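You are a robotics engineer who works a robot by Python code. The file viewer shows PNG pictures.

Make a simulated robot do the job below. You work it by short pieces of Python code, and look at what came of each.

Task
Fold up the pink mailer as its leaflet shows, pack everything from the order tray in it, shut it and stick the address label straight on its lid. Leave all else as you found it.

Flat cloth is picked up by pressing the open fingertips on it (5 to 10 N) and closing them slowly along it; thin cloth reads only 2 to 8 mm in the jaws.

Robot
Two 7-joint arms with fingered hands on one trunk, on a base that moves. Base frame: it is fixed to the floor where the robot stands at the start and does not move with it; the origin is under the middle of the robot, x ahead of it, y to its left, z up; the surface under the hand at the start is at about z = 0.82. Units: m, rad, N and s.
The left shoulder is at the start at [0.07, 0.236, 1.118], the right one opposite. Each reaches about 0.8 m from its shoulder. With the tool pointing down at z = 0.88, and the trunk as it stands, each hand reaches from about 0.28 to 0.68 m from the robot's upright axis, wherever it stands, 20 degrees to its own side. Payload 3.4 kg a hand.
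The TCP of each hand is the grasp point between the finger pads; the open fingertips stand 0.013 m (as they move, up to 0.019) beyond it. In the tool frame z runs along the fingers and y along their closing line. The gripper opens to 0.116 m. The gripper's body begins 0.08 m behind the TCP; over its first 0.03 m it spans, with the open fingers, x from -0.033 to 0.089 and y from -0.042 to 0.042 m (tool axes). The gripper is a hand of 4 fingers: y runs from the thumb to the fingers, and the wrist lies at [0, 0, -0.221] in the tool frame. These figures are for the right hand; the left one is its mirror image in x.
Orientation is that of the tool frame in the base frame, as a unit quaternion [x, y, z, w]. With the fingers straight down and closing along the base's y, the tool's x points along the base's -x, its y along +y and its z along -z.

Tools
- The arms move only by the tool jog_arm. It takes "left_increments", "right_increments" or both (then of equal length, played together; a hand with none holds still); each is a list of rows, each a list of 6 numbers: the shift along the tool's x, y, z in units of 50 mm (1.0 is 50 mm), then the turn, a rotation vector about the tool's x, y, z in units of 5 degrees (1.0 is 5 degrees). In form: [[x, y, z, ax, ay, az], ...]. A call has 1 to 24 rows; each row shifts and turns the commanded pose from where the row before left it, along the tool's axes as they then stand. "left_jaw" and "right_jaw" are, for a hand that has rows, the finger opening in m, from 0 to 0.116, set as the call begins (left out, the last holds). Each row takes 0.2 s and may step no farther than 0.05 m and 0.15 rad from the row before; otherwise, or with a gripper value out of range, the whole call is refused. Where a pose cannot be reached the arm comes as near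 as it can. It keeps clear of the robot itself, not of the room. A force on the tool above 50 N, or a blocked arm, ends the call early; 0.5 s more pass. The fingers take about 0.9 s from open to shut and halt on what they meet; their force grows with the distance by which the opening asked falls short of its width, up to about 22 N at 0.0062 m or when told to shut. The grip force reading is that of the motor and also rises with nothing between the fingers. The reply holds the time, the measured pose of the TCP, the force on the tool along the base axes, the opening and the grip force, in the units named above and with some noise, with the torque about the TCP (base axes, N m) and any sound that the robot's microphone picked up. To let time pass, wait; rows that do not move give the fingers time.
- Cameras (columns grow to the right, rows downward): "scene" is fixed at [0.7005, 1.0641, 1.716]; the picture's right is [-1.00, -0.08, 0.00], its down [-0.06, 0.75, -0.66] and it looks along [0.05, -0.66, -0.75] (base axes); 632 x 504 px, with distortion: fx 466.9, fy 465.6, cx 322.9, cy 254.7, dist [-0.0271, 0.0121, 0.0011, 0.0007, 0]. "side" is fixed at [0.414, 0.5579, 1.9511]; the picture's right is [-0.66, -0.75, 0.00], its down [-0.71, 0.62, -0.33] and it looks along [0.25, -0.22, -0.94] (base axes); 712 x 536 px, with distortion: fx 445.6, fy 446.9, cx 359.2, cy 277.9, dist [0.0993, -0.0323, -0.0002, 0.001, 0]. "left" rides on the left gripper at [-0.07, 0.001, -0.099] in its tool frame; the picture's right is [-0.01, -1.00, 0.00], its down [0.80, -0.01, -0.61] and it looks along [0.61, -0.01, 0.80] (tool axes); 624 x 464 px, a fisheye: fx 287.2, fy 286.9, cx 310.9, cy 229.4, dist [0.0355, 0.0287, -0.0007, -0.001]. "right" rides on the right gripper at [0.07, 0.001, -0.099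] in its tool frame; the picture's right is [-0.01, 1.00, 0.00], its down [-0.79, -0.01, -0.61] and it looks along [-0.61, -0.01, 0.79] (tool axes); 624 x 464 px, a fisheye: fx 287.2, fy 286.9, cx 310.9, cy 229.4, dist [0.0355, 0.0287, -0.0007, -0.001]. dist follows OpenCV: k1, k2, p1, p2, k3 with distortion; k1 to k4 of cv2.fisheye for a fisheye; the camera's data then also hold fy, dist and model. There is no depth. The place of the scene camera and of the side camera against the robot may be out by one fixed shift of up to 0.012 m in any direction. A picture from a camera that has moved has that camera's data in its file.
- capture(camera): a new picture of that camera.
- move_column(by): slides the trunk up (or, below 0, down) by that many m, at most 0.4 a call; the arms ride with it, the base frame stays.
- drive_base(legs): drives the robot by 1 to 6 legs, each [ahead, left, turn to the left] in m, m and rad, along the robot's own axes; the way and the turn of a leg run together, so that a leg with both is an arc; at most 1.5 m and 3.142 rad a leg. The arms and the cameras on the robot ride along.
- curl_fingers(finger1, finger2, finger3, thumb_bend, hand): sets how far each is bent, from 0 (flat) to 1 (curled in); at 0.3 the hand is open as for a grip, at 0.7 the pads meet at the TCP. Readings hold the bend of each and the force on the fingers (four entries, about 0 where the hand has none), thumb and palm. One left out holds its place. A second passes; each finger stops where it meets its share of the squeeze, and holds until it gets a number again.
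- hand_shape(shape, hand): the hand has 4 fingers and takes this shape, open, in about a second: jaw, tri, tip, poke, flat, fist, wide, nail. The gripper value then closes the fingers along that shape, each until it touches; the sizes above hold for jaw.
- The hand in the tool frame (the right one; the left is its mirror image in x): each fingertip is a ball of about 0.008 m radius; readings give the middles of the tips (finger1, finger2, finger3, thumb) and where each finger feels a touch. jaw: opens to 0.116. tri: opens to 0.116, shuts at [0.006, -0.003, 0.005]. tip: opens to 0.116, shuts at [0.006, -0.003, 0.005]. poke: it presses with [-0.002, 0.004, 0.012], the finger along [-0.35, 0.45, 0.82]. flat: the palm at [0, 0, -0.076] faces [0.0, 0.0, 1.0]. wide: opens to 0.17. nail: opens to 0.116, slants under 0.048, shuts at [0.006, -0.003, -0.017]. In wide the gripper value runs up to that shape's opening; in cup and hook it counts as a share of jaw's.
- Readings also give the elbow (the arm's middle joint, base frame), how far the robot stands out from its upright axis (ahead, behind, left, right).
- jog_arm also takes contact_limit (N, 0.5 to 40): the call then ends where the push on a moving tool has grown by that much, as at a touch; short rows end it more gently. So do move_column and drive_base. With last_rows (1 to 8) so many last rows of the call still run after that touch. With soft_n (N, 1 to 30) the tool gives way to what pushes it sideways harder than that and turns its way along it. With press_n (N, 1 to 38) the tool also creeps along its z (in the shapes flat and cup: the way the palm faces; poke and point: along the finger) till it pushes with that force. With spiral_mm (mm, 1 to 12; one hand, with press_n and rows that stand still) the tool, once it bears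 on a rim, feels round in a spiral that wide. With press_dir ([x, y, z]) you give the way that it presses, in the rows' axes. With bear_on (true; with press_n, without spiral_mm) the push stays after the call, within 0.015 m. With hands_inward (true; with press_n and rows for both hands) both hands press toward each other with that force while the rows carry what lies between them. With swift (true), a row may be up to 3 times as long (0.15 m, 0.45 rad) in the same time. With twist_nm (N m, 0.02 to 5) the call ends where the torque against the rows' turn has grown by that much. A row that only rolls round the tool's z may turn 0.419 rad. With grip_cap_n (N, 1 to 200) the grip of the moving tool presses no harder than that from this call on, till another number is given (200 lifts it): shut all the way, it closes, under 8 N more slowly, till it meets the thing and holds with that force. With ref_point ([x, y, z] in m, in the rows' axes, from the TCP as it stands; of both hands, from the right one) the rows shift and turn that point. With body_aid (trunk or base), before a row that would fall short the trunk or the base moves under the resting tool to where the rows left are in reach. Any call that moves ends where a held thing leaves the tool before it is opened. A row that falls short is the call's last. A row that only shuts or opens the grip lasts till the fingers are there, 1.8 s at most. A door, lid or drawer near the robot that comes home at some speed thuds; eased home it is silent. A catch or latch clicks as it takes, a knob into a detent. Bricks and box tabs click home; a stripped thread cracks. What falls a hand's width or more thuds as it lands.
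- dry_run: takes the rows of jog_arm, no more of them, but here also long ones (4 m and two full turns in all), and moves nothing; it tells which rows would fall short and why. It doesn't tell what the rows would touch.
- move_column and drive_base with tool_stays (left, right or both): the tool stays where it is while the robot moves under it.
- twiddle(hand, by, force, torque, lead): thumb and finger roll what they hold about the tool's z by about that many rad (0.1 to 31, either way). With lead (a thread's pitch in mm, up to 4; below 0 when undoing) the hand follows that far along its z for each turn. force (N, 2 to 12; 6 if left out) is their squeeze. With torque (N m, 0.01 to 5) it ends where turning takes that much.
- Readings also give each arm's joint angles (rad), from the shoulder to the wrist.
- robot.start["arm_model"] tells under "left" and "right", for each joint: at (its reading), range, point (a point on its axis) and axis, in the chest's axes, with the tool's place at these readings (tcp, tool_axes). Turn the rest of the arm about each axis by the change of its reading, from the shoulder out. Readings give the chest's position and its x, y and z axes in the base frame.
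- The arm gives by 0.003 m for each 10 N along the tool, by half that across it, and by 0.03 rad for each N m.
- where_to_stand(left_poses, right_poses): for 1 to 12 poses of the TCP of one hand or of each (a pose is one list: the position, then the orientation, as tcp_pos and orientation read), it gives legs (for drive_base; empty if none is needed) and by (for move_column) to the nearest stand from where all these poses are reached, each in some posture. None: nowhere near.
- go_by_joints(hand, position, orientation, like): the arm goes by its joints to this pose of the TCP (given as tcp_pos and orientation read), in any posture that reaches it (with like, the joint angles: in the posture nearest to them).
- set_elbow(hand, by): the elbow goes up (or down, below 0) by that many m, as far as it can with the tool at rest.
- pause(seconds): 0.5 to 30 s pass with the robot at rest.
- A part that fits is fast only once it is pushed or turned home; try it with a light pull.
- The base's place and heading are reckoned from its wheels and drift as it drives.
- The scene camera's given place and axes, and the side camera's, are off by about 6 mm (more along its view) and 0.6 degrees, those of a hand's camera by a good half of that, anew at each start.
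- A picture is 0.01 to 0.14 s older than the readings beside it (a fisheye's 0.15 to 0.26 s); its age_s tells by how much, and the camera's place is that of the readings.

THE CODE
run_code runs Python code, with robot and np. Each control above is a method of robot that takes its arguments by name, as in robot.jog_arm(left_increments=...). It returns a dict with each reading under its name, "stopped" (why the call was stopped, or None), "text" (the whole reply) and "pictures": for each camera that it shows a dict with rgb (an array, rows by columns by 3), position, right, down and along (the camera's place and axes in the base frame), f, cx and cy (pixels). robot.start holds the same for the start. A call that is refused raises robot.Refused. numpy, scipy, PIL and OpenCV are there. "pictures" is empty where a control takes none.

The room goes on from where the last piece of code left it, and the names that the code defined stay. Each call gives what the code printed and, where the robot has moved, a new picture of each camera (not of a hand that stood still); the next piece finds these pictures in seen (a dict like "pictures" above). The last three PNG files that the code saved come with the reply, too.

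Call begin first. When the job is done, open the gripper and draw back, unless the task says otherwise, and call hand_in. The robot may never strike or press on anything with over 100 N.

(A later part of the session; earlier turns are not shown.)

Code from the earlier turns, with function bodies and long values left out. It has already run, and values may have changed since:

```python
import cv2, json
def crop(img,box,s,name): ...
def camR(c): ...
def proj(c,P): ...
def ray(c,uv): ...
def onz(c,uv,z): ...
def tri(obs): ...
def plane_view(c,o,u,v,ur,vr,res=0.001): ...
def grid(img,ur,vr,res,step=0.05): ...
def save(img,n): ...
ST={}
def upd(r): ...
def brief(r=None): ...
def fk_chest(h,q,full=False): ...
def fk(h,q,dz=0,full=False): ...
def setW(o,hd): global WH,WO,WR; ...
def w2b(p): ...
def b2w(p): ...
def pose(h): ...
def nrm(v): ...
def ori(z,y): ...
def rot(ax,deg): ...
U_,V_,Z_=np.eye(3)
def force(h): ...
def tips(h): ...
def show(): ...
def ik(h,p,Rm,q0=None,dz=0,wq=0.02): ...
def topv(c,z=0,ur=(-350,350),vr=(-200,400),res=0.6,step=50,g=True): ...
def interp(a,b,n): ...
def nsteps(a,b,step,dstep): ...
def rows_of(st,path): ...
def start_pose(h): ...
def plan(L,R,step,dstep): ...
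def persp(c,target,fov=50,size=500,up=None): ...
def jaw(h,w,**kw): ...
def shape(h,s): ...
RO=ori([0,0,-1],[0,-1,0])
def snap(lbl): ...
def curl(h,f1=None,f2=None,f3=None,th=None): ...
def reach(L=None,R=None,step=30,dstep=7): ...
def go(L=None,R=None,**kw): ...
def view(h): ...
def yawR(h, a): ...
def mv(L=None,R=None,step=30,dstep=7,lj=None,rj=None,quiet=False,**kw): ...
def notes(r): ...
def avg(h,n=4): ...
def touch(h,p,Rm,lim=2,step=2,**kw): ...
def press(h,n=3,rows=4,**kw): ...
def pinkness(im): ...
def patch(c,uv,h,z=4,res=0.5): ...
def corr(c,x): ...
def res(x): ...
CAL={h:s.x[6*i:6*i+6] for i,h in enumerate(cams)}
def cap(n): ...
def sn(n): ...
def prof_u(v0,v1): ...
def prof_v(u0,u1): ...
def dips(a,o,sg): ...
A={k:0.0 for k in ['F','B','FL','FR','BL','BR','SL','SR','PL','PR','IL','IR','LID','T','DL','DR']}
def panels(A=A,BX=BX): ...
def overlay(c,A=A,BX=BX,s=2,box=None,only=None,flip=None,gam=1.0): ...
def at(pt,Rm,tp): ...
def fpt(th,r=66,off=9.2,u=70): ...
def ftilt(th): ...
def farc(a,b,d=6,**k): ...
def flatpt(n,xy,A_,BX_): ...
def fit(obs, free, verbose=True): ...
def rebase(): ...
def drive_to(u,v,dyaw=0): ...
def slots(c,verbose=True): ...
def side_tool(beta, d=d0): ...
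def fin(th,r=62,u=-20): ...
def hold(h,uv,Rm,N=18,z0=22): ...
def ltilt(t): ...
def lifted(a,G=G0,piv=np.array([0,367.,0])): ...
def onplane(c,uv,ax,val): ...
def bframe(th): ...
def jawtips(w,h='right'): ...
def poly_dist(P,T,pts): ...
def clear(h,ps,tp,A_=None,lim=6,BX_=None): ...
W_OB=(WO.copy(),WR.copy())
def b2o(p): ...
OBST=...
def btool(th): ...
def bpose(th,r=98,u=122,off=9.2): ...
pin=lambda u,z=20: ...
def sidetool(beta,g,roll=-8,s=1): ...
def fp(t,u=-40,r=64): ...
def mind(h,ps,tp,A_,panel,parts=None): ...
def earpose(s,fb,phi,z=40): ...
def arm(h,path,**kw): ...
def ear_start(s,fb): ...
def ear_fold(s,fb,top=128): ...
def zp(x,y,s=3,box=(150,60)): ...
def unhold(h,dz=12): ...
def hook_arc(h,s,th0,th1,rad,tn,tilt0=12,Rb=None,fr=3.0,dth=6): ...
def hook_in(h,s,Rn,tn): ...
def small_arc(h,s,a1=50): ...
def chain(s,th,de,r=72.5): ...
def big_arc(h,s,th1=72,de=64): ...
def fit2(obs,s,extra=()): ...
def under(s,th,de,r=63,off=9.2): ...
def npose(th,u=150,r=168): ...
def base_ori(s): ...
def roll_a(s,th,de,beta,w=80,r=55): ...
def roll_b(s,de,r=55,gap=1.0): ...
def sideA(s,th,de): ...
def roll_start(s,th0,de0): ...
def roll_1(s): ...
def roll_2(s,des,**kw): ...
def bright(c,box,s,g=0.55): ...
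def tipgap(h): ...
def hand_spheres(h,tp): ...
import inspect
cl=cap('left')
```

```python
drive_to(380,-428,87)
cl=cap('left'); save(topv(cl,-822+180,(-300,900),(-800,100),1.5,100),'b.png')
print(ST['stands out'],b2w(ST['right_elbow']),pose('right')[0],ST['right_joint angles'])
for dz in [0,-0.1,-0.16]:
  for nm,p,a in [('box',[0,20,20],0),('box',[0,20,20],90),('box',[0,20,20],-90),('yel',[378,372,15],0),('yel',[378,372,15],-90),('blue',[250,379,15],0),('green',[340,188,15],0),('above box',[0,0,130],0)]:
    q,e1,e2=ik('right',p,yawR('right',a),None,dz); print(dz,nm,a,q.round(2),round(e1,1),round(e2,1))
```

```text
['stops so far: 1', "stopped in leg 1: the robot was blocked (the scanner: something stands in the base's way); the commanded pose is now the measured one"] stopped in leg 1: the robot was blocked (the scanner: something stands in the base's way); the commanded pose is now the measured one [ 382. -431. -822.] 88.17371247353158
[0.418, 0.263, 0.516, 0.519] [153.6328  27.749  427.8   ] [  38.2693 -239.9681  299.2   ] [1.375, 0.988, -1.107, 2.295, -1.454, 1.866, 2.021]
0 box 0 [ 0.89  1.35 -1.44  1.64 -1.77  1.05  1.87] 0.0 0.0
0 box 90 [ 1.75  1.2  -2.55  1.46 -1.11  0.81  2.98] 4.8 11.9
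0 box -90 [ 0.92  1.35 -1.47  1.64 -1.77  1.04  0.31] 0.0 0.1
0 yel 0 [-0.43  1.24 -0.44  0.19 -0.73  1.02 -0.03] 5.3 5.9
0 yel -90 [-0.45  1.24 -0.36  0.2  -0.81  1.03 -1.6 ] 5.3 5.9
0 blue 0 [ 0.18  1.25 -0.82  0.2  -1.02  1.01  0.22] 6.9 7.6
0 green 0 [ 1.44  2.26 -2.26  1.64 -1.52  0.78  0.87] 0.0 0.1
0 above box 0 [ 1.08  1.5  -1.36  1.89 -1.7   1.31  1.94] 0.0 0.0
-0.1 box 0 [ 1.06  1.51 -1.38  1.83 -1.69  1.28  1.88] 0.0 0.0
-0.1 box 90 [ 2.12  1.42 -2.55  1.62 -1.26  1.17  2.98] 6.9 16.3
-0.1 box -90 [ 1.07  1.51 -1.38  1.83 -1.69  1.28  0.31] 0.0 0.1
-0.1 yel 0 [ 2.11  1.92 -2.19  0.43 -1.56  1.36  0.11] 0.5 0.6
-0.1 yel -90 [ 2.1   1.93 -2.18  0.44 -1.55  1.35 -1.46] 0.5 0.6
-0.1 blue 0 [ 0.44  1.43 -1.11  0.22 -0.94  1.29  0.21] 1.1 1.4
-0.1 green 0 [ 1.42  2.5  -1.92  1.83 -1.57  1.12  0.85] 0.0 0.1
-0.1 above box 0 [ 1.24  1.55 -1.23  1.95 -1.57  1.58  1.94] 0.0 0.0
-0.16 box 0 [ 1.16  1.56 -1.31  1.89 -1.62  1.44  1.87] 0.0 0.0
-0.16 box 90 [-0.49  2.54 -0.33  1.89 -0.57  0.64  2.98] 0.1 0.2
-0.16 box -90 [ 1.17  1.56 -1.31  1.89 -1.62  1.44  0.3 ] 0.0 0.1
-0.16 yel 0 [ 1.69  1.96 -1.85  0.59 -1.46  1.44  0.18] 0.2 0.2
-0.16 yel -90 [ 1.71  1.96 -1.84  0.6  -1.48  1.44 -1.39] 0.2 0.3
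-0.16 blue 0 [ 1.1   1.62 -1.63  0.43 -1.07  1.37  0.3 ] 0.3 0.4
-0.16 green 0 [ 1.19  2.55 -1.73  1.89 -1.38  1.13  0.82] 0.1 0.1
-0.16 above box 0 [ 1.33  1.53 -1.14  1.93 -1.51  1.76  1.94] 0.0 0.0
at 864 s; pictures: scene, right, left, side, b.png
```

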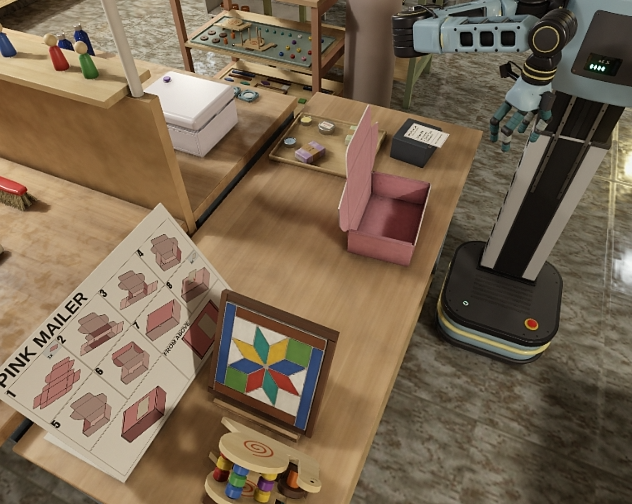

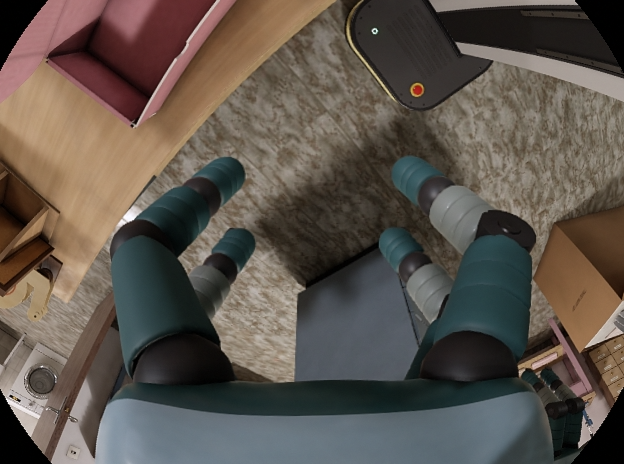

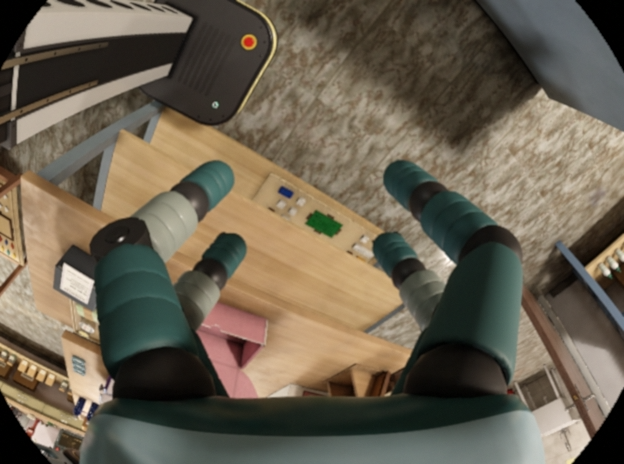

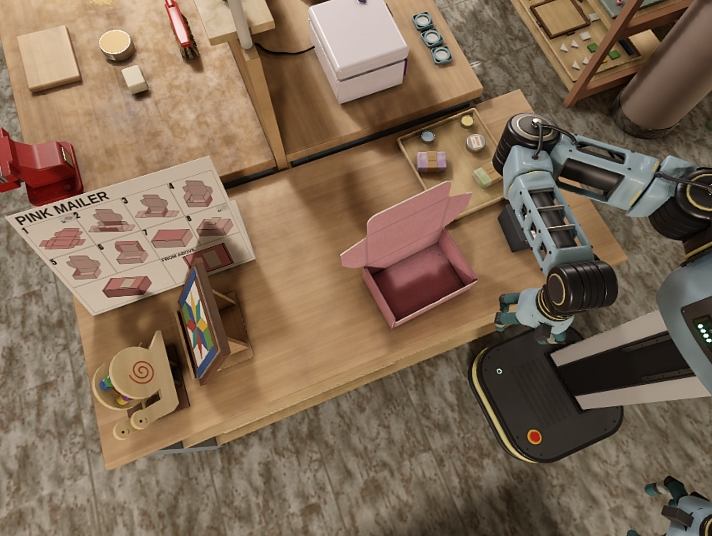

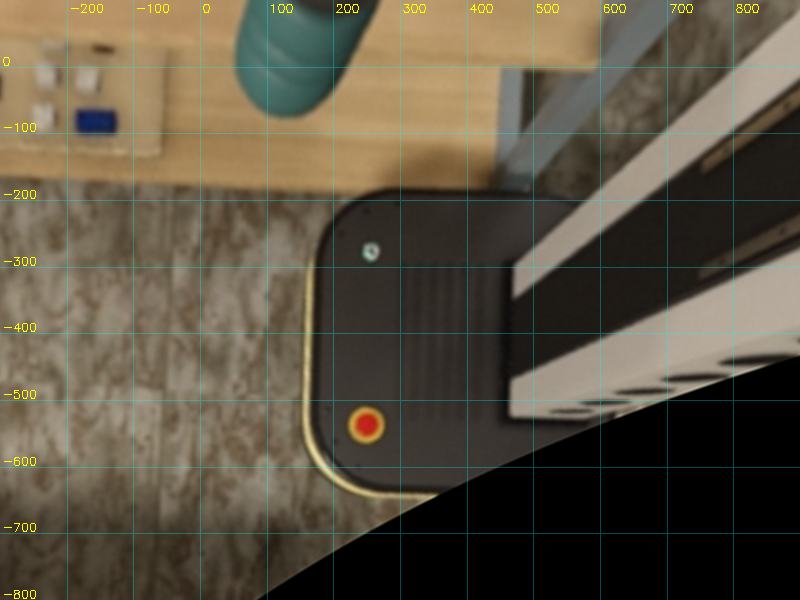

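```python
def armclear(h='right',q=None,dz=0,A_=None):
    q=ST[h+'_joint angles'] if q is None else q
    p,Rt,pts=fk(h,q,dz,True); P_=np.array([b2w(x) for x in pts]); sh,el,wr=P_[1],P_[3],P_[5]
    S=[(sh+(el-sh)*t,55) for t in np.linspace(0,1,8)]+[(el,65)]+[(el+(wr-el)*t,46) for t in np.linspace(0,1,12)]+[(wr,55)]
    pts=np.array([s[0] for s in S]); rr=np.array([s[1] for s in S]); P=panels({**A,**(A_ or {})})
    res={n:round(float((poly_dist(P[n],P['T_'+n],pts)-rr).min())) for n in ['LID','T','DR','DL']}
    res['low']=round(float((pts[:,2]-rr).min())); res['elbow']=el.round(); return res
go(R=[([60,-60,300],yawR('right',-20)),([60,-40,220],yawR('right',0))],rj=116,step=35)
c1=cap('right'); print(armclear())
save(overlay(c1,s=2),'a.png')
go(R=[([240,-10,260],yawR('right',0)),([320,120,240],yawR('right',0)),([320,250,140],yawR('right',0))],step=35)
c2=cap('right'); print(armclear())
save(cv2.resize(c2['rgb'],None,fx=2,fy=2,interpolation=cv2.INTER_CUBIC),'b.png')
save(topv(c2,25,(130,450),(100,450),0.35,20),'c.png')
```

```text
>> stops so far: 1
  r p [ 59.4 -39.5 219.8] err [-0.6  0.5 -0.2] 0.3deg F [-0.3  0.4 -0.4] w 115.4 ff [0.0, 0.0, 0.1, 0.0, 0.0, 0.0] q [ 1.16  1.74 -1.19  2.26 -1.53  1.5   2.08]
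{'LID': 198, 'T': 145, 'DR': 205, 'DL': 254, 'low': 388, 'elbow': array([343.,  83., 461.])}
DRY: right hand would fall short: row 4, 5, 6, 7 (row 4: joint 4 at its end (1 is at the shoulder); short by 0.009 m and 0.0 rad; another posture of the arm reaches the last pose; with body_aid the robot looks for a place from which the rows are in reach)
right fingertips at the last pose, as now bent (base frame): [[0.682, -0.19, 0.958], [0.692, -0.153, 0.958], [0.821, -0.185, 0.958], [0.811, -0.221, 0.958]]
Traceback (most recent call last):
  File "code112", line 11, in <module>
    go(R=[([240,-10,260],yawR('right',0)),([320,120,240],yawR('right',0)),([320,250,140],yawR('right',0))],step=35)
    ~~^^^^^^^^^^^^^^^^^^^^^^^^^^^^^^^^^^^^^^^^^^^^^^^^^^^^^^^^^^^^^^^^^^^^^^^^^^^^^^^^^^^^^^^^^^^^^^^^^^^^^^^^^^^^^
  File "code13", line 10, in go
    if not reach(L,R): raise RuntimeError('not in reach')
                       ^^^^^^^^^^^^^^^^^^^^^^^^^^^^^^^^^^
RuntimeError: not in reach
at 867 s; pictures: scene, right, side, a.png
```

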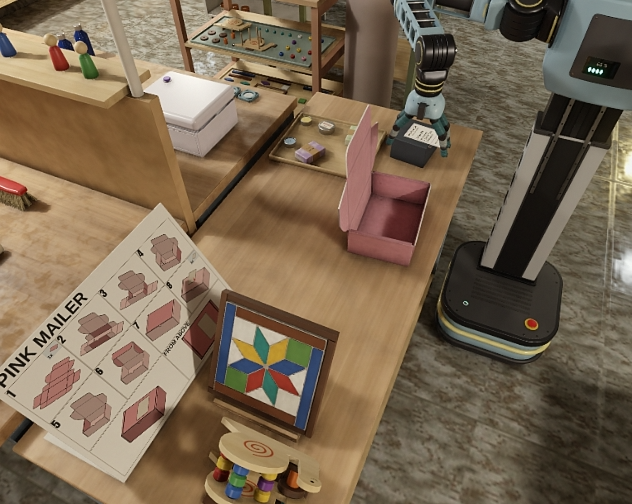

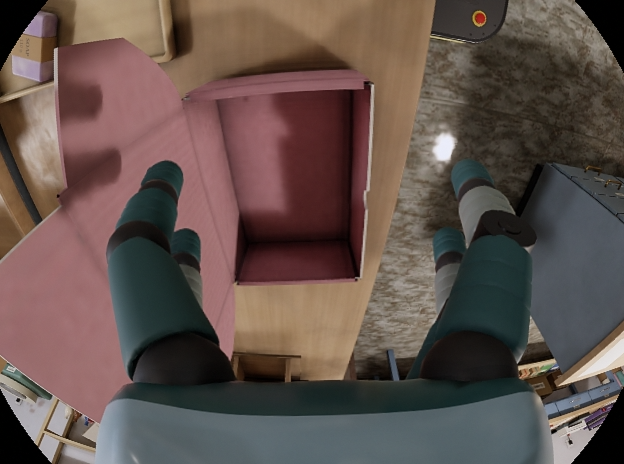

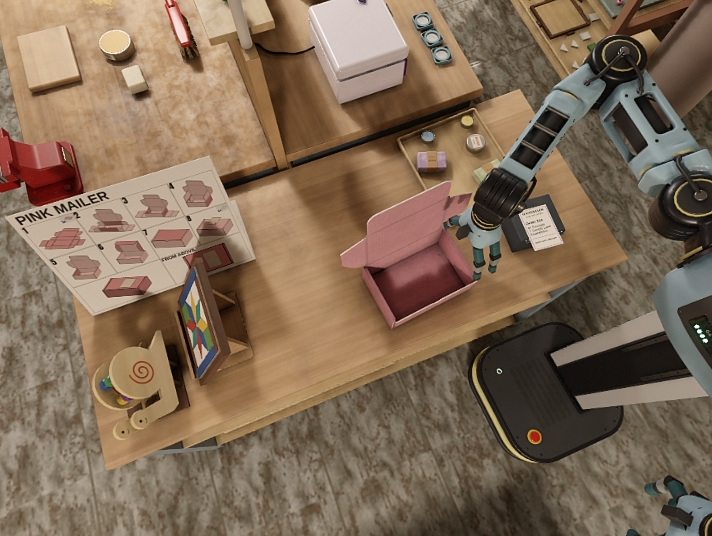

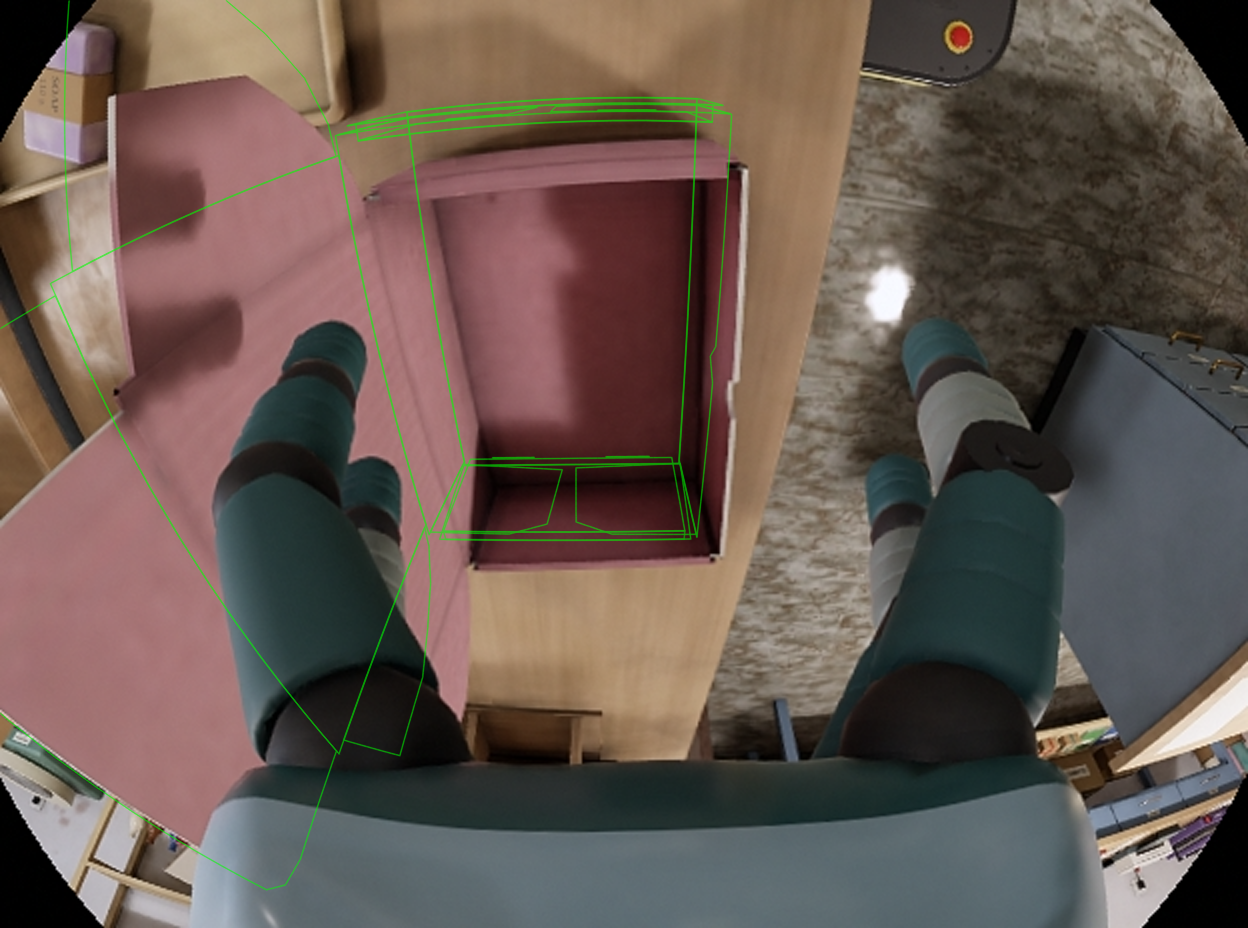

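```python
h2=lambda x,y: np.array([(x+0.5)/2-0.5,(y+0.5)/2-0.5])
obs=[(c1,'F',(114.7,-152.5),h2(745,167)),(c1,'F',(-114.7,-152.5),h2(723,554)),(c1,'F',(10,-152.5),h2(737,381)),(c1,'F',(-10,-152.5),h2(735,415)),
(c1,'SL',(-192.5,77),h2(472,569)),(c1,'SL',(-192.5,-77),h2(716,561)),(c1,'SR',(192.5,77),h2(371,192)),(c1,'base',(-110,74),h2(493,482)),(c1,'base',(-110,-74),h2(690,478)),
(c1,'LID',(106,300),h2(118,394)),(c1,'DR',(172,270),h2(111,97)),(c1,'DR',(172,217),h2(246,77))]
fit(obs,['u','v','yaw','F','LID','DR','B'])
save(overlay(c1,s=2),'a.png')
```

```text
{'u': -25.1, 'v': -10.3, 'yaw': 3.0, 'F': 84.6, 'LID': -10.2, 'DR': -0.4, 'B': 93.4} res [0.9 2.5 1.6 1.6 0.8 1.2 2.3 2.6 3.4 0.1 0.6 1.6]
at 867 s; pictures: a.png
```

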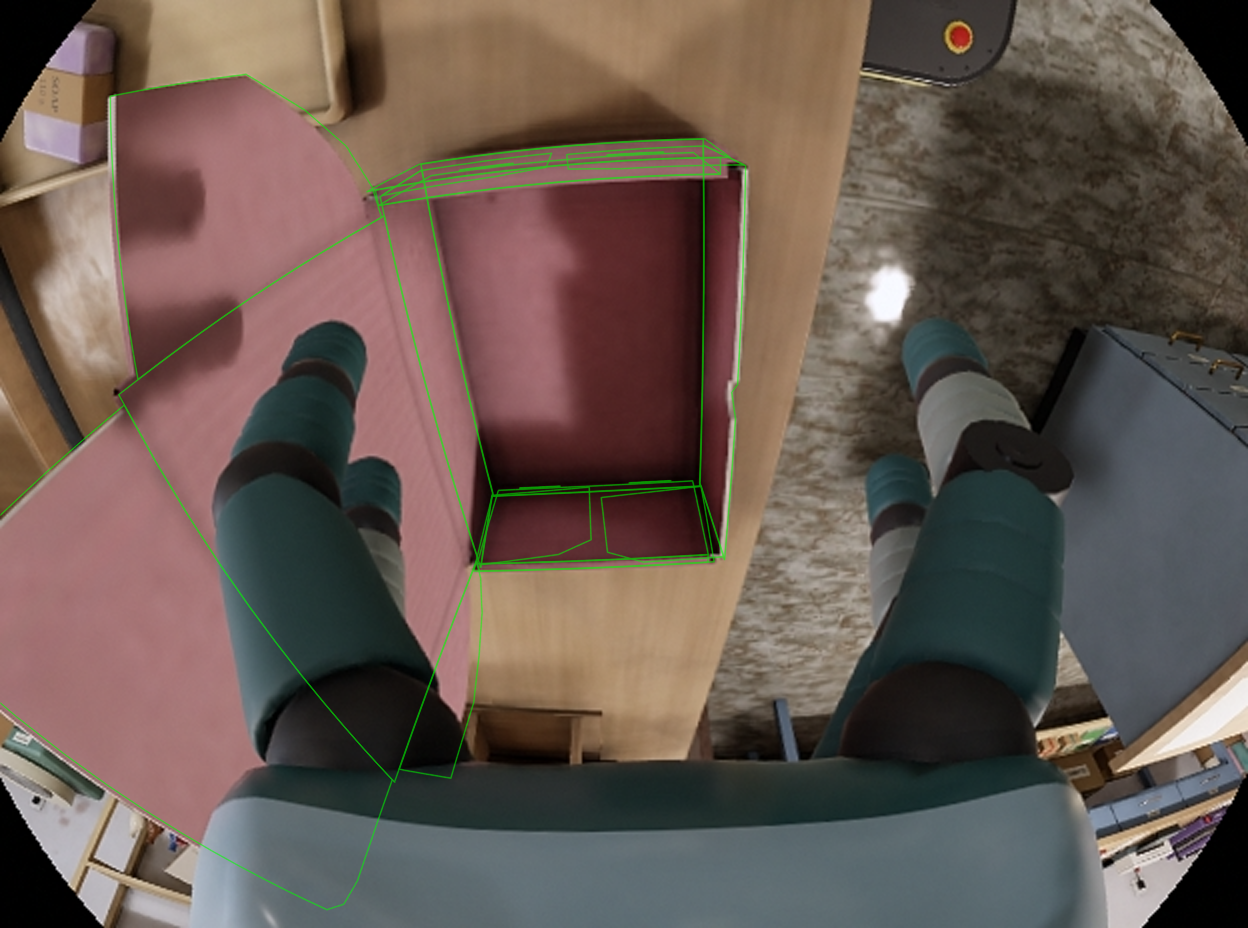

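```python
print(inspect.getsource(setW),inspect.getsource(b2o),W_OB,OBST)
A['B']=86; fit(obs,['u','v','yaw','F','LID','DR'])
DRIFT={'R':np.eye(3),'t':np.zeros(3)}
def redrift():
    o0=w2b([0,0,0]); R0=WR.copy()
    rebase()
    o1=w2b([0,0,0]); Rd=WR@R0.T; td=o1-Rd@o0
    DRIFT['t']=Rd@DRIFT['t']+td; DRIFT['R']=Rd@DRIFT['R']
def cap(n):
    c=corr(robot.capture(camera=n)['pictures'][n],CAL[n]); c['name']=n
    if n in('scene','side'):
        c['position']=DRIFT['R']@c['position']+DRIFT['t']
        for k in('right','down','along'): c[k]=DRIFT['R']@c[k]
    return c
redrift()
cd=cap('side'); cs=cap('scene')
save(np.hstack([overlay(cd,s=4,box=(330,160,500,340)),overlay(cs,s=4,box=(300,95,450,275))]),'a.png')
print(b2w([*ST['robot x, y, heading'][:2],0]),pose('right'))
```

```text
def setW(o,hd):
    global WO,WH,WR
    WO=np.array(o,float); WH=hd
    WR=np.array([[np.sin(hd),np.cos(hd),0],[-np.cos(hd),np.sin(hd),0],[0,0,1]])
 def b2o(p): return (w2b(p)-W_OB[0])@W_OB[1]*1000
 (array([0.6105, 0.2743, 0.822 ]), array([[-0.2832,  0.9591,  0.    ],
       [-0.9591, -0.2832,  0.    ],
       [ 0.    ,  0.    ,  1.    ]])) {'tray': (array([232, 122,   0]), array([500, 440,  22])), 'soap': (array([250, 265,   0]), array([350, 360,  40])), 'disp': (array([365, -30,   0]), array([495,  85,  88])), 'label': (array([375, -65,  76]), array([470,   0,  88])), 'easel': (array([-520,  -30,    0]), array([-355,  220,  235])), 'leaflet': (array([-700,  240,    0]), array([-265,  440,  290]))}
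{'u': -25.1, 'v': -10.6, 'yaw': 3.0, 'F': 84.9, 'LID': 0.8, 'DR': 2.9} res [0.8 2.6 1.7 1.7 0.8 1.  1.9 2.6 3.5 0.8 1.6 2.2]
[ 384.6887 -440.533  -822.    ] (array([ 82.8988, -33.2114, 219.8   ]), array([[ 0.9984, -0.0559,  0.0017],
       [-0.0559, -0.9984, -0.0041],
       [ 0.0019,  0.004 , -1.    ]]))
at 867 s; pictures: a.png
```

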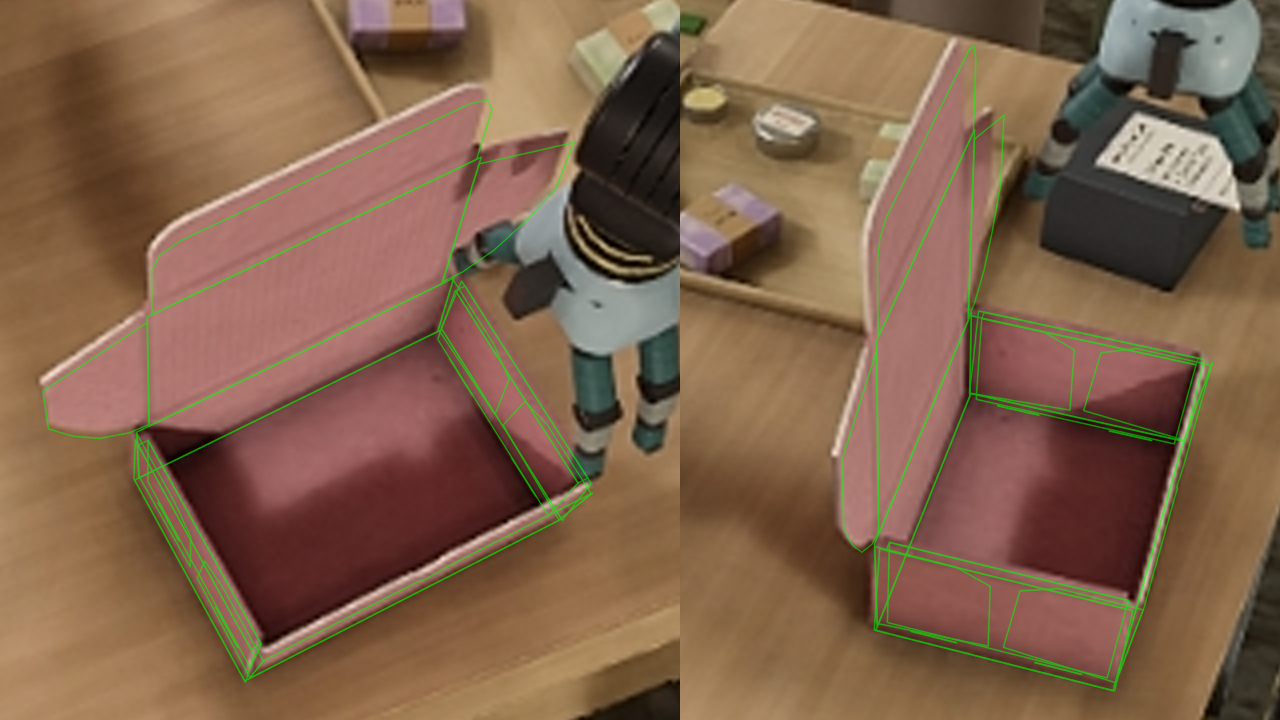

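```python
go(R=[([150,-15,175],RO),([245,15,150],RO),([300,150,150],RO),([320,250,140],RO)],rj=70,step=30)
r=jaw('r',116)
c2=cap('right'); print(armclear())
save(cv2.resize(c2['rgb'],None,fx=2,fy=2,interpolation=cv2.INTER_CUBIC),'b.png')
save(topv(c2,25,(130,450),(100,450),0.35,20),'c.png')
```

```text
>> stops so far: 1
  r p [320.4 250.9 140.3] err [0.4 0.9 0.3] 0.2deg F [-0.3 -0.7  0.5] w 70.4 ff [0.0, 0.1, 0.0, 0.0, 0.1, 0.0] q [ 1.21  2.21 -1.74  1.54 -1.32  1.12  0.74]
{'LID': 248, 'T': 229, 'DR': 225, 'DL': 425, 'low': 308, 'elbow': array([488.,  27., 488.])}
at 872 s; pictures: scene, right, side, b.png, c.png
```

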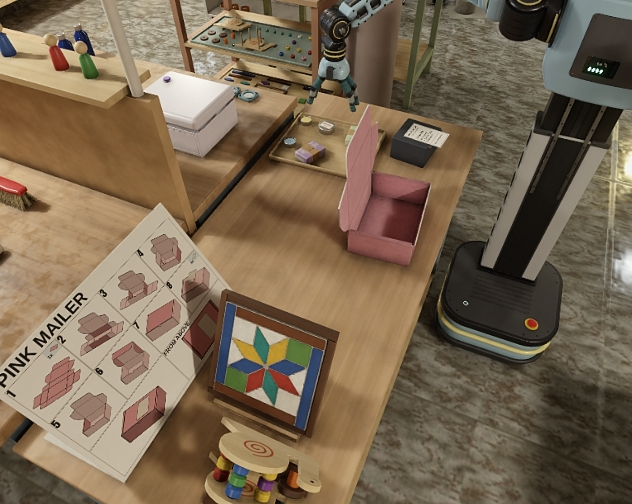

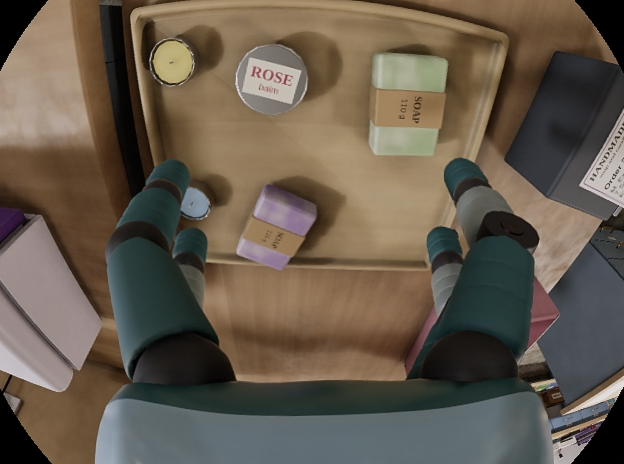

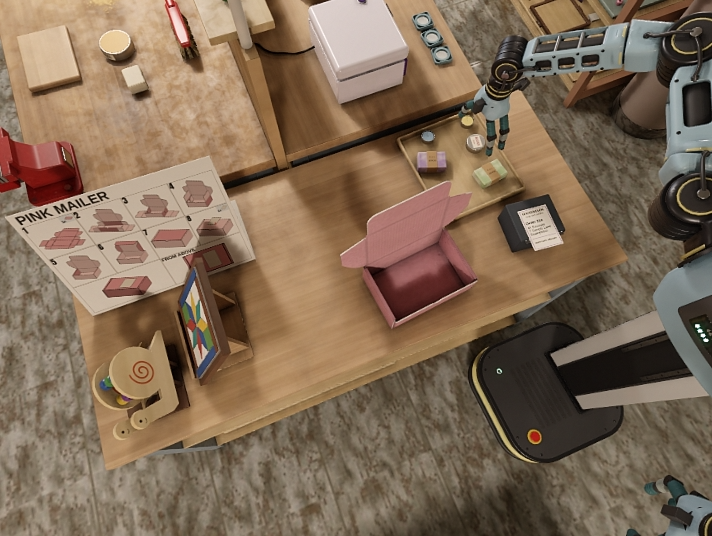

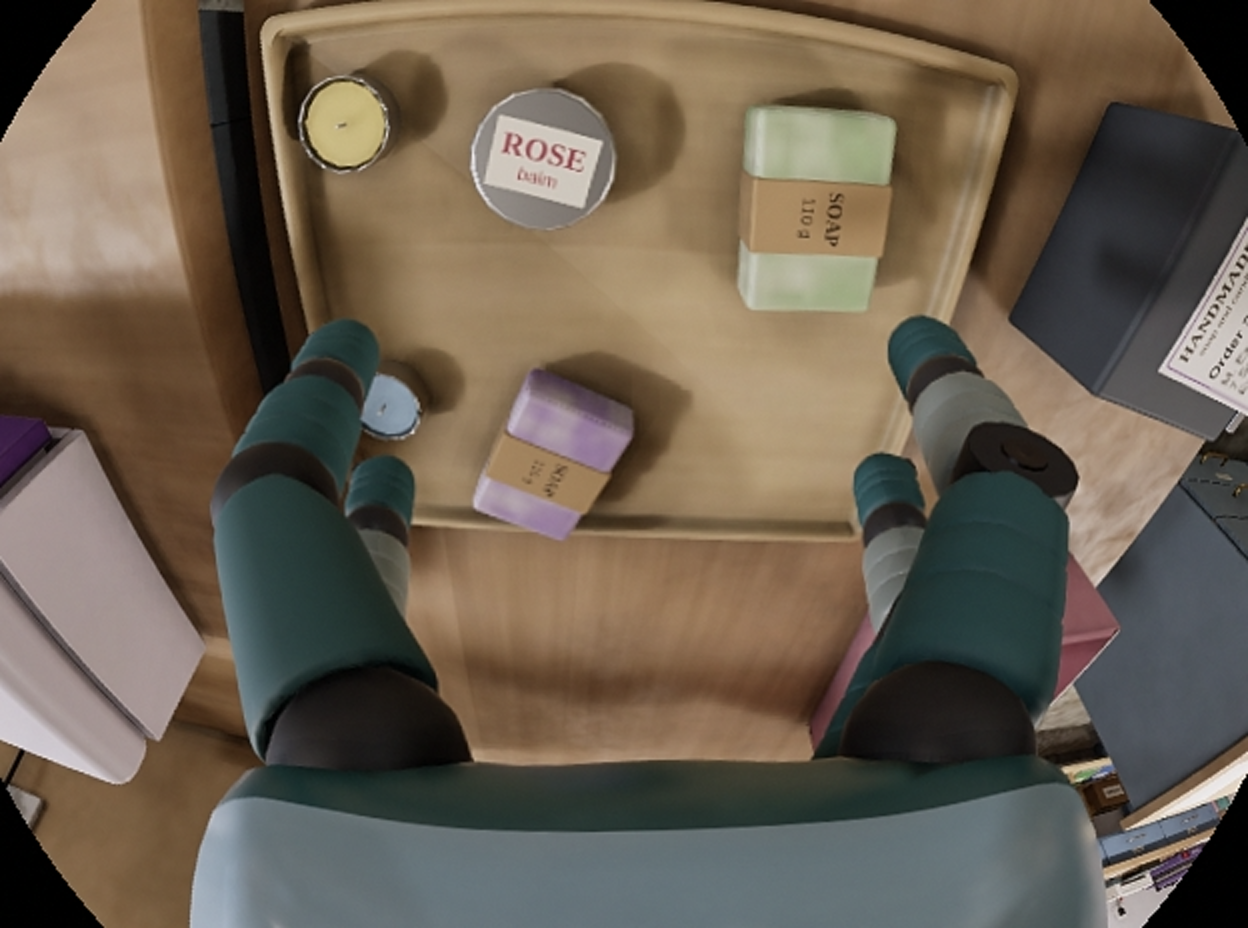

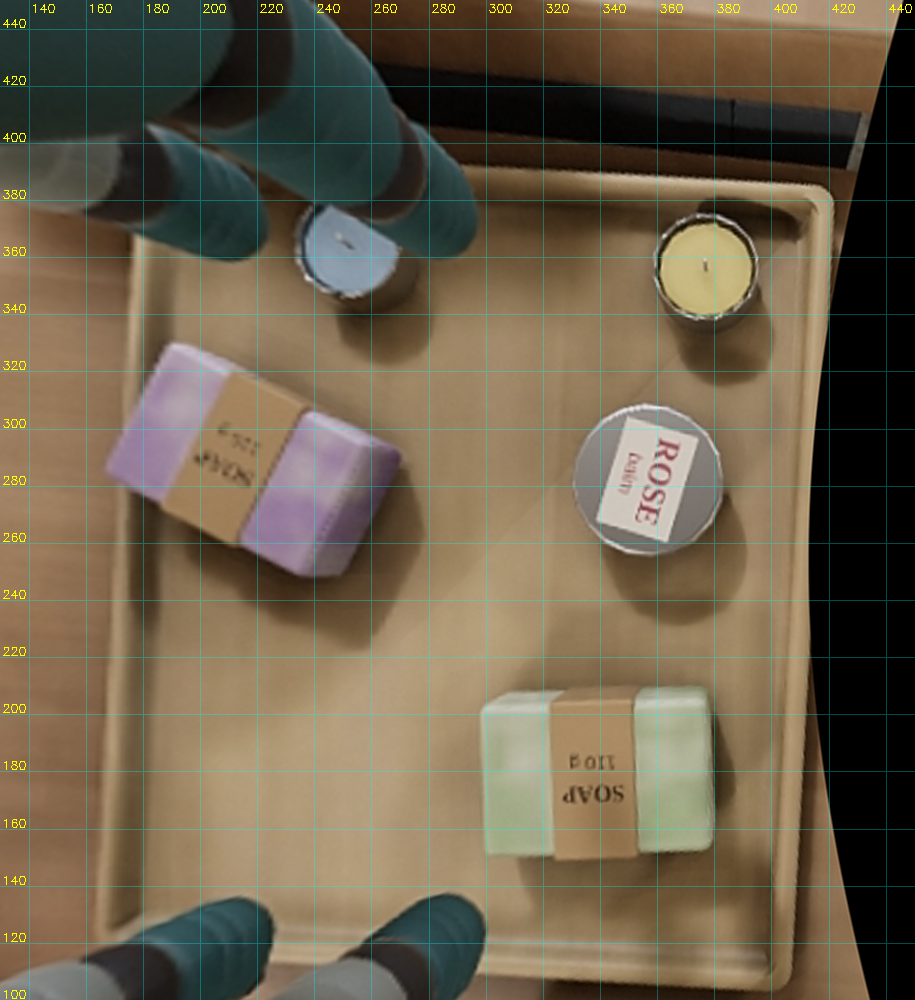

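```python
go(R=[([235,295,130],RO)],step=30)
c3=cap('right'); print(armclear())
save(cv2.resize(c3['rgb'],None,fx=2,fy=2,interpolation=cv2.INTER_CUBIC),'b.png')
save(topv(c3,25,(130,450),(100,450),0.35,20),'c.png')
```

```text
>> stops so far: 1
  r p [233.  294.2 130.8] err [-2.  -0.8  0.8] 0.2deg F [ 1.7  0.1 -0.6] w 115.1 ff [0.1, 0.0, 0.1, 0.1, 0.0, 0.0] q [ 1.21  1.88 -1.67  1.2  -1.29  1.2   0.75]
{'LID': 220, 'T': 198, 'DR': 216, 'DL': 366, 'low': 299, 'elbow': array([411.,  67., 456.])}
at 874 s; pictures: scene, right, side, b.png, c.png
```

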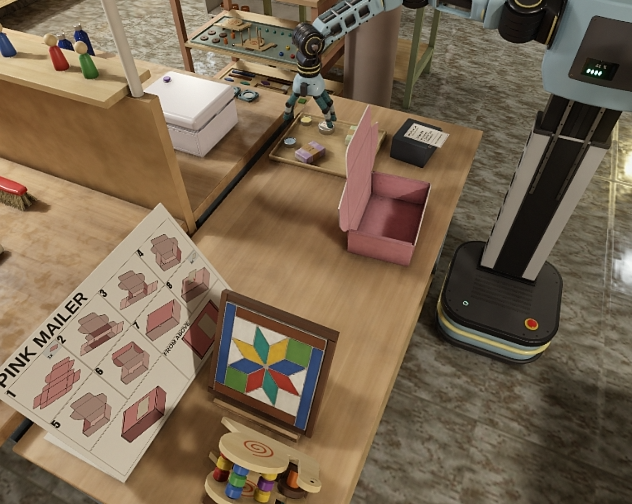

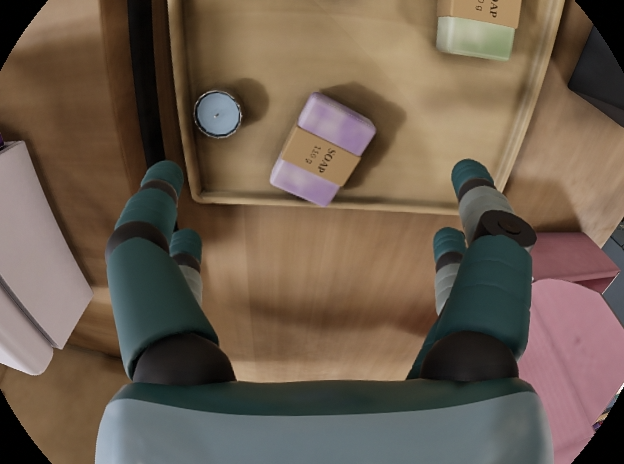

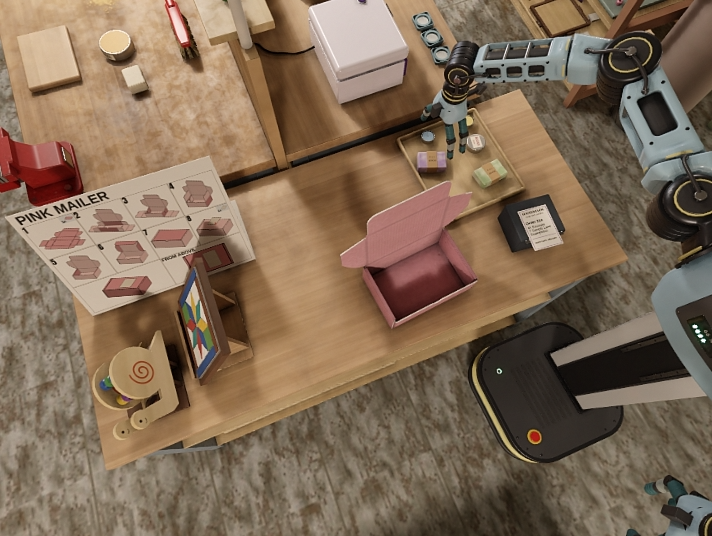

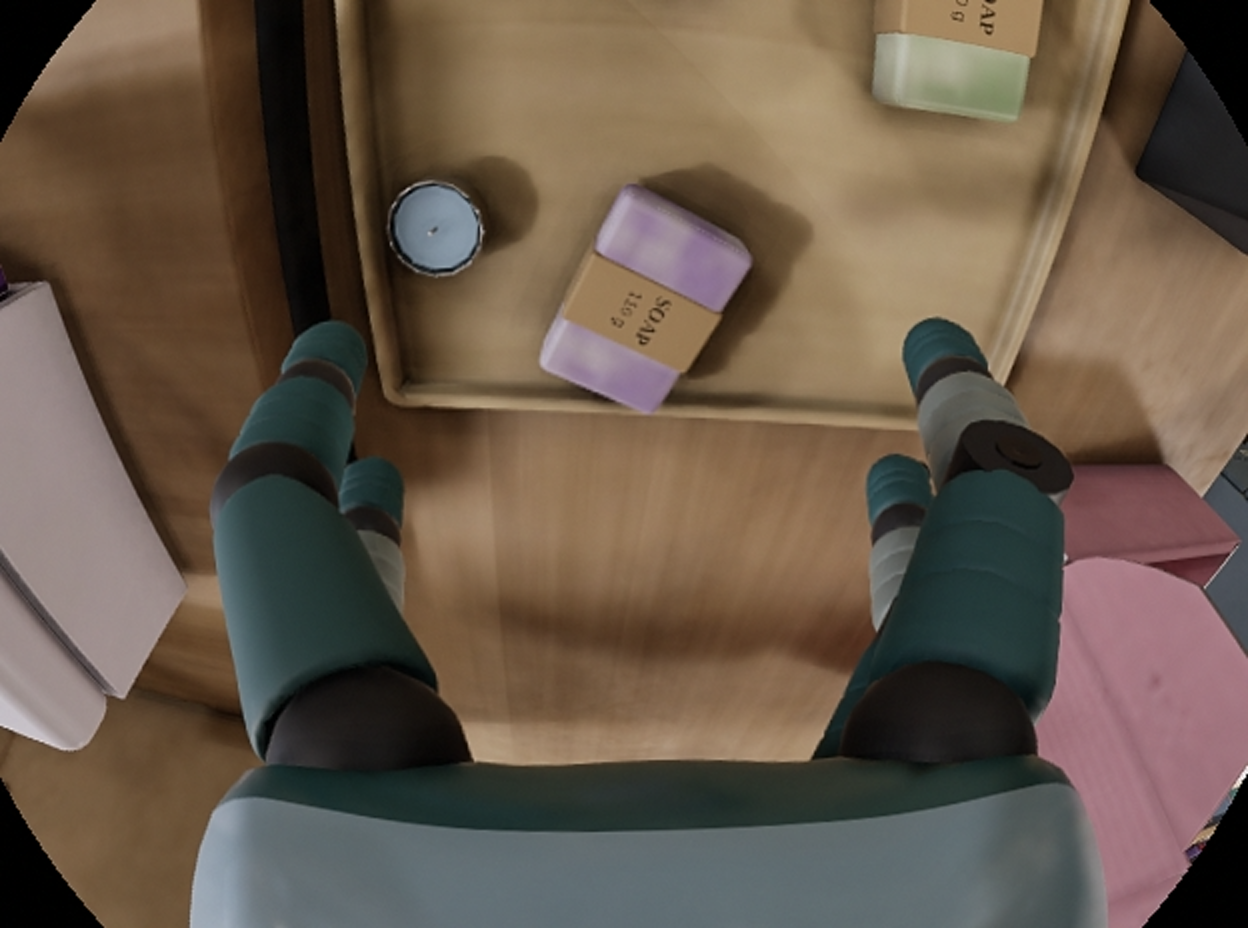

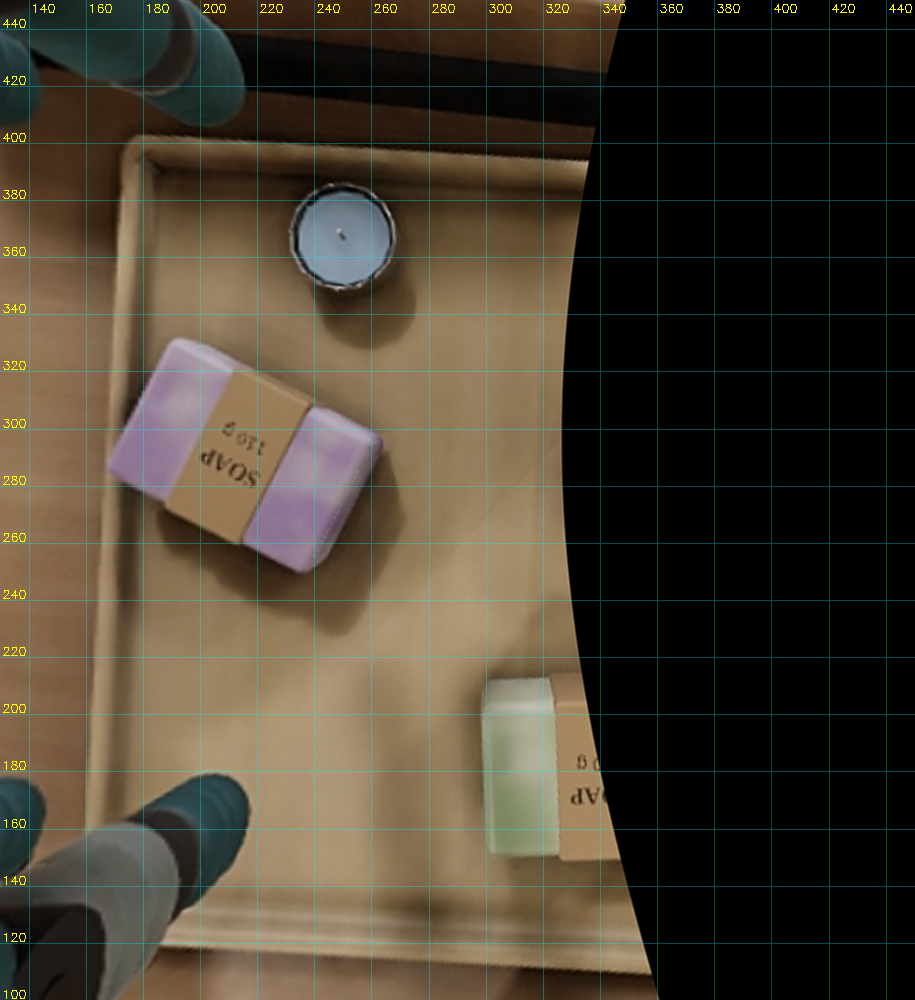

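```python
ITEMS={'green':dict(c=(338.6,178.5),a=1.0),'purple':dict(c=(214.8,290.3),a=-26.4),'tin':dict(c=(357,282)),'yellow':dict(c=(376.7,359.5)),'blue':dict(c=(248.7,368.8))}
OBST={}
for w in [22,32,53,62]:
    sp=hand_spheres('right',jawtips(w))
    print(w,[(s[0],round(abs(s[1][1])+s[2]),round(s[1][2])) for s in sp if s[1][1]>0 and s[1][0]>0][:14])
for v in [14,18,22,26]:
    print(v,clear('r',(np.array([-46,v,20.]),RO),jawtips(62),lim=12))
```

```text
22 [('f1tip', 27, 5), ('f1dist', 34, -6), ('f1dist', 40, -14), ('f1dist', 45, -23), ('f1dist', 51, -31), ('f1prox', 56, -38), ('f1prox', 51, -49), ('f1prox', 47, -61), ('f1prox', 42, -72), ('f1prox', 38, -84), ('palm', 27, -92), ('palm', 27, -108), ('palm', 43, -92), ('palm', 43, -108)]
32 [('f1tip', 32, 5), ('f1dist', 39, -6), ('f1dist', 44, -15), ('f1dist', 49, -23), ('f1dist', 54, -32), ('f1prox', 59, -39), ('f1prox', 53, -50), ('f1prox', 48, -61), ('f1prox', 43, -73), ('f1prox', 38, -84), ('palm', 27, -92), ('palm', 27, -108), ('palm', 43, -92), ('palm', 43, -108)]
53 [('f1tip', 42, 5), ('f1dist', 48, -7), ('f1dist', 52, -16), ('f1dist', 56, -25), ('f1dist', 60, -34), ('f1prox', 63, -41), ('f1prox', 57, -52), ('f1prox', 51, -63), ('f1prox', 44, -73), ('f1prox', 38, -84), ('palm', 27, -92), ('palm', 27, -108), ('palm', 43, -92), ('palm', 43, -108)]
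62 [('f1tip', 47, 5), ('f1dist', 52, -7), ('f1dist', 55, -16), ('f1dist', 58, -26), ('f1dist', 62, -35), ('f1prox', 65, -42), ('f1prox', 58, -53), ('f1prox', 52, -63), ('f1prox', 45, -74), ('f1prox', 38, -84), ('palm', 27, -92), ('palm', 27, -108), ('palm', 43, -92), ('palm', 43, -108)]
14 {'f1tip-base': 5, 'f2tip-base': 5, 'f3tip-base': 5, 'thtip-base': 5, 'f3dist-B': 3, 'f3prox-B': 0, 'thdist-B': 3, 'thprox-B': 0, 'f3prox-LID': 6, 'thprox-LID': 6, 'f1tip-table': 7, 'f2tip-table': 7, 'f3tip-table': 7, 'thtip-table': 7}
18 {'f1tip-base': 5, 'f2tip-base': 5, 'f3tip-base': 5, 'thtip-base': 5, 'f3tip-B': 11, 'f3dist-B': -1, 'f3prox-B': -4, 'thtip-B': 11, 'thdist-B': -1, 'thprox-B': -4, 'f3prox-LID': 4, 'thprox-LID': 4, 'f1tip-table': 7, 'f2tip-table': 7, 'f3tip-table': 7, 'thtip-table': 7}
22 {'f1tip-base': 5, 'f2tip-base': 5, 'f3tip-base': 5, 'thtip-base': 5, 'f3tip-B': 7, 'f3dist-B': -5, 'f3prox-B': -8, 'thtip-B': 7, 'thdist-B': -5, 'thprox-B': -8, 'f3dist-LID': 11, 'f3prox-LID': 0, 'thdist-LID': 11, 'thprox-LID': 0, 'f1tip-table': 7, 'f2tip-table': 7, 'f3tip-table': 7, 'thtip-table': 7}
26 {'f1tip-base': 5, 'f2tip-base': 5, 'f3tip-base': 5, 'thtip-base': 5, 'f3tip-B': 3, 'f3dist-B': -9, 'f3prox-B': -12, 'thtip-B': 3, 'thdist-B': -9, 'thprox-B': -12, 'f3dist-LID': 9, 'f3prox-LID': -4, 'thdist-LID': 9, 'thprox-LID': -4, 'wrist-T': 11, 'f1tip-table': 7, 'f2tip-table': 7, 'f3tip-table': 7, 'thtip-table': 7}
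at 874 s; pictures: none, as the robot has not moved
```

```python
r=upd(robot.move_column(by=-0.10,tool_stays='right')); print(notes(r),ST['chest position'],pose('right')[0])
_notes=notes
def notes(r): return [l for l in _notes(r) if not l.startswith('stops so far')]
TILT=rot(V_,6)   # wrist leans toward the camera side (at yaw 0: +u)
def tlo(a): return rot(Z_,-a)@TILT@RO
print(tlo(0)[:,2],tlo(93.5)[:,2])
Rt_=tlo(93.5)
go(R=[([248.7,340,110],Rt_),([248.7,367,60],Rt_)],rj=40,step=25)
c4=cap('right'); print(armclear()); print(tips('right').round(1))
save(cv2.resize(c4['rgb'],None,fx=2,fy=2,interpolation=cv2.INTER_CUBIC),'b.png')
save(topv(c4,19.5,(190,310),(310,430),0.15,10),'c.png')
```

```text
['stops so far: 1'] [0.0789, -0.0807, 1.1675] [234.0956 295.7407 131.4   ]
[-0.1045  0.     -0.9945] [ 0.0064  0.1043 -0.9945]
  r p [245.3 364.6  62.2] err [-3.4 -2.4  2.2] 0.4deg F [ 0.3 -0.4 -0.8] w 39.9 ff [0.0, 0.0, 0.1, 0.0, 0.0, 0.0] q [ 1.17  1.75 -1.58  0.84 -1.3   1.24  2.19]
{'LID': 210, 'T': 199, 'DR': 177, 'DL': 387, 'low': 226, 'elbow': array([379.,  74., 348.])}
[[215.8 348.1  55.5]
 [218.3 385.8  59.8]
 [274.9 382.1  59.8]
 [272.6 345.3  56.1]]
at 880 s; pictures: scene, right, left, side, b.png, c.png
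```

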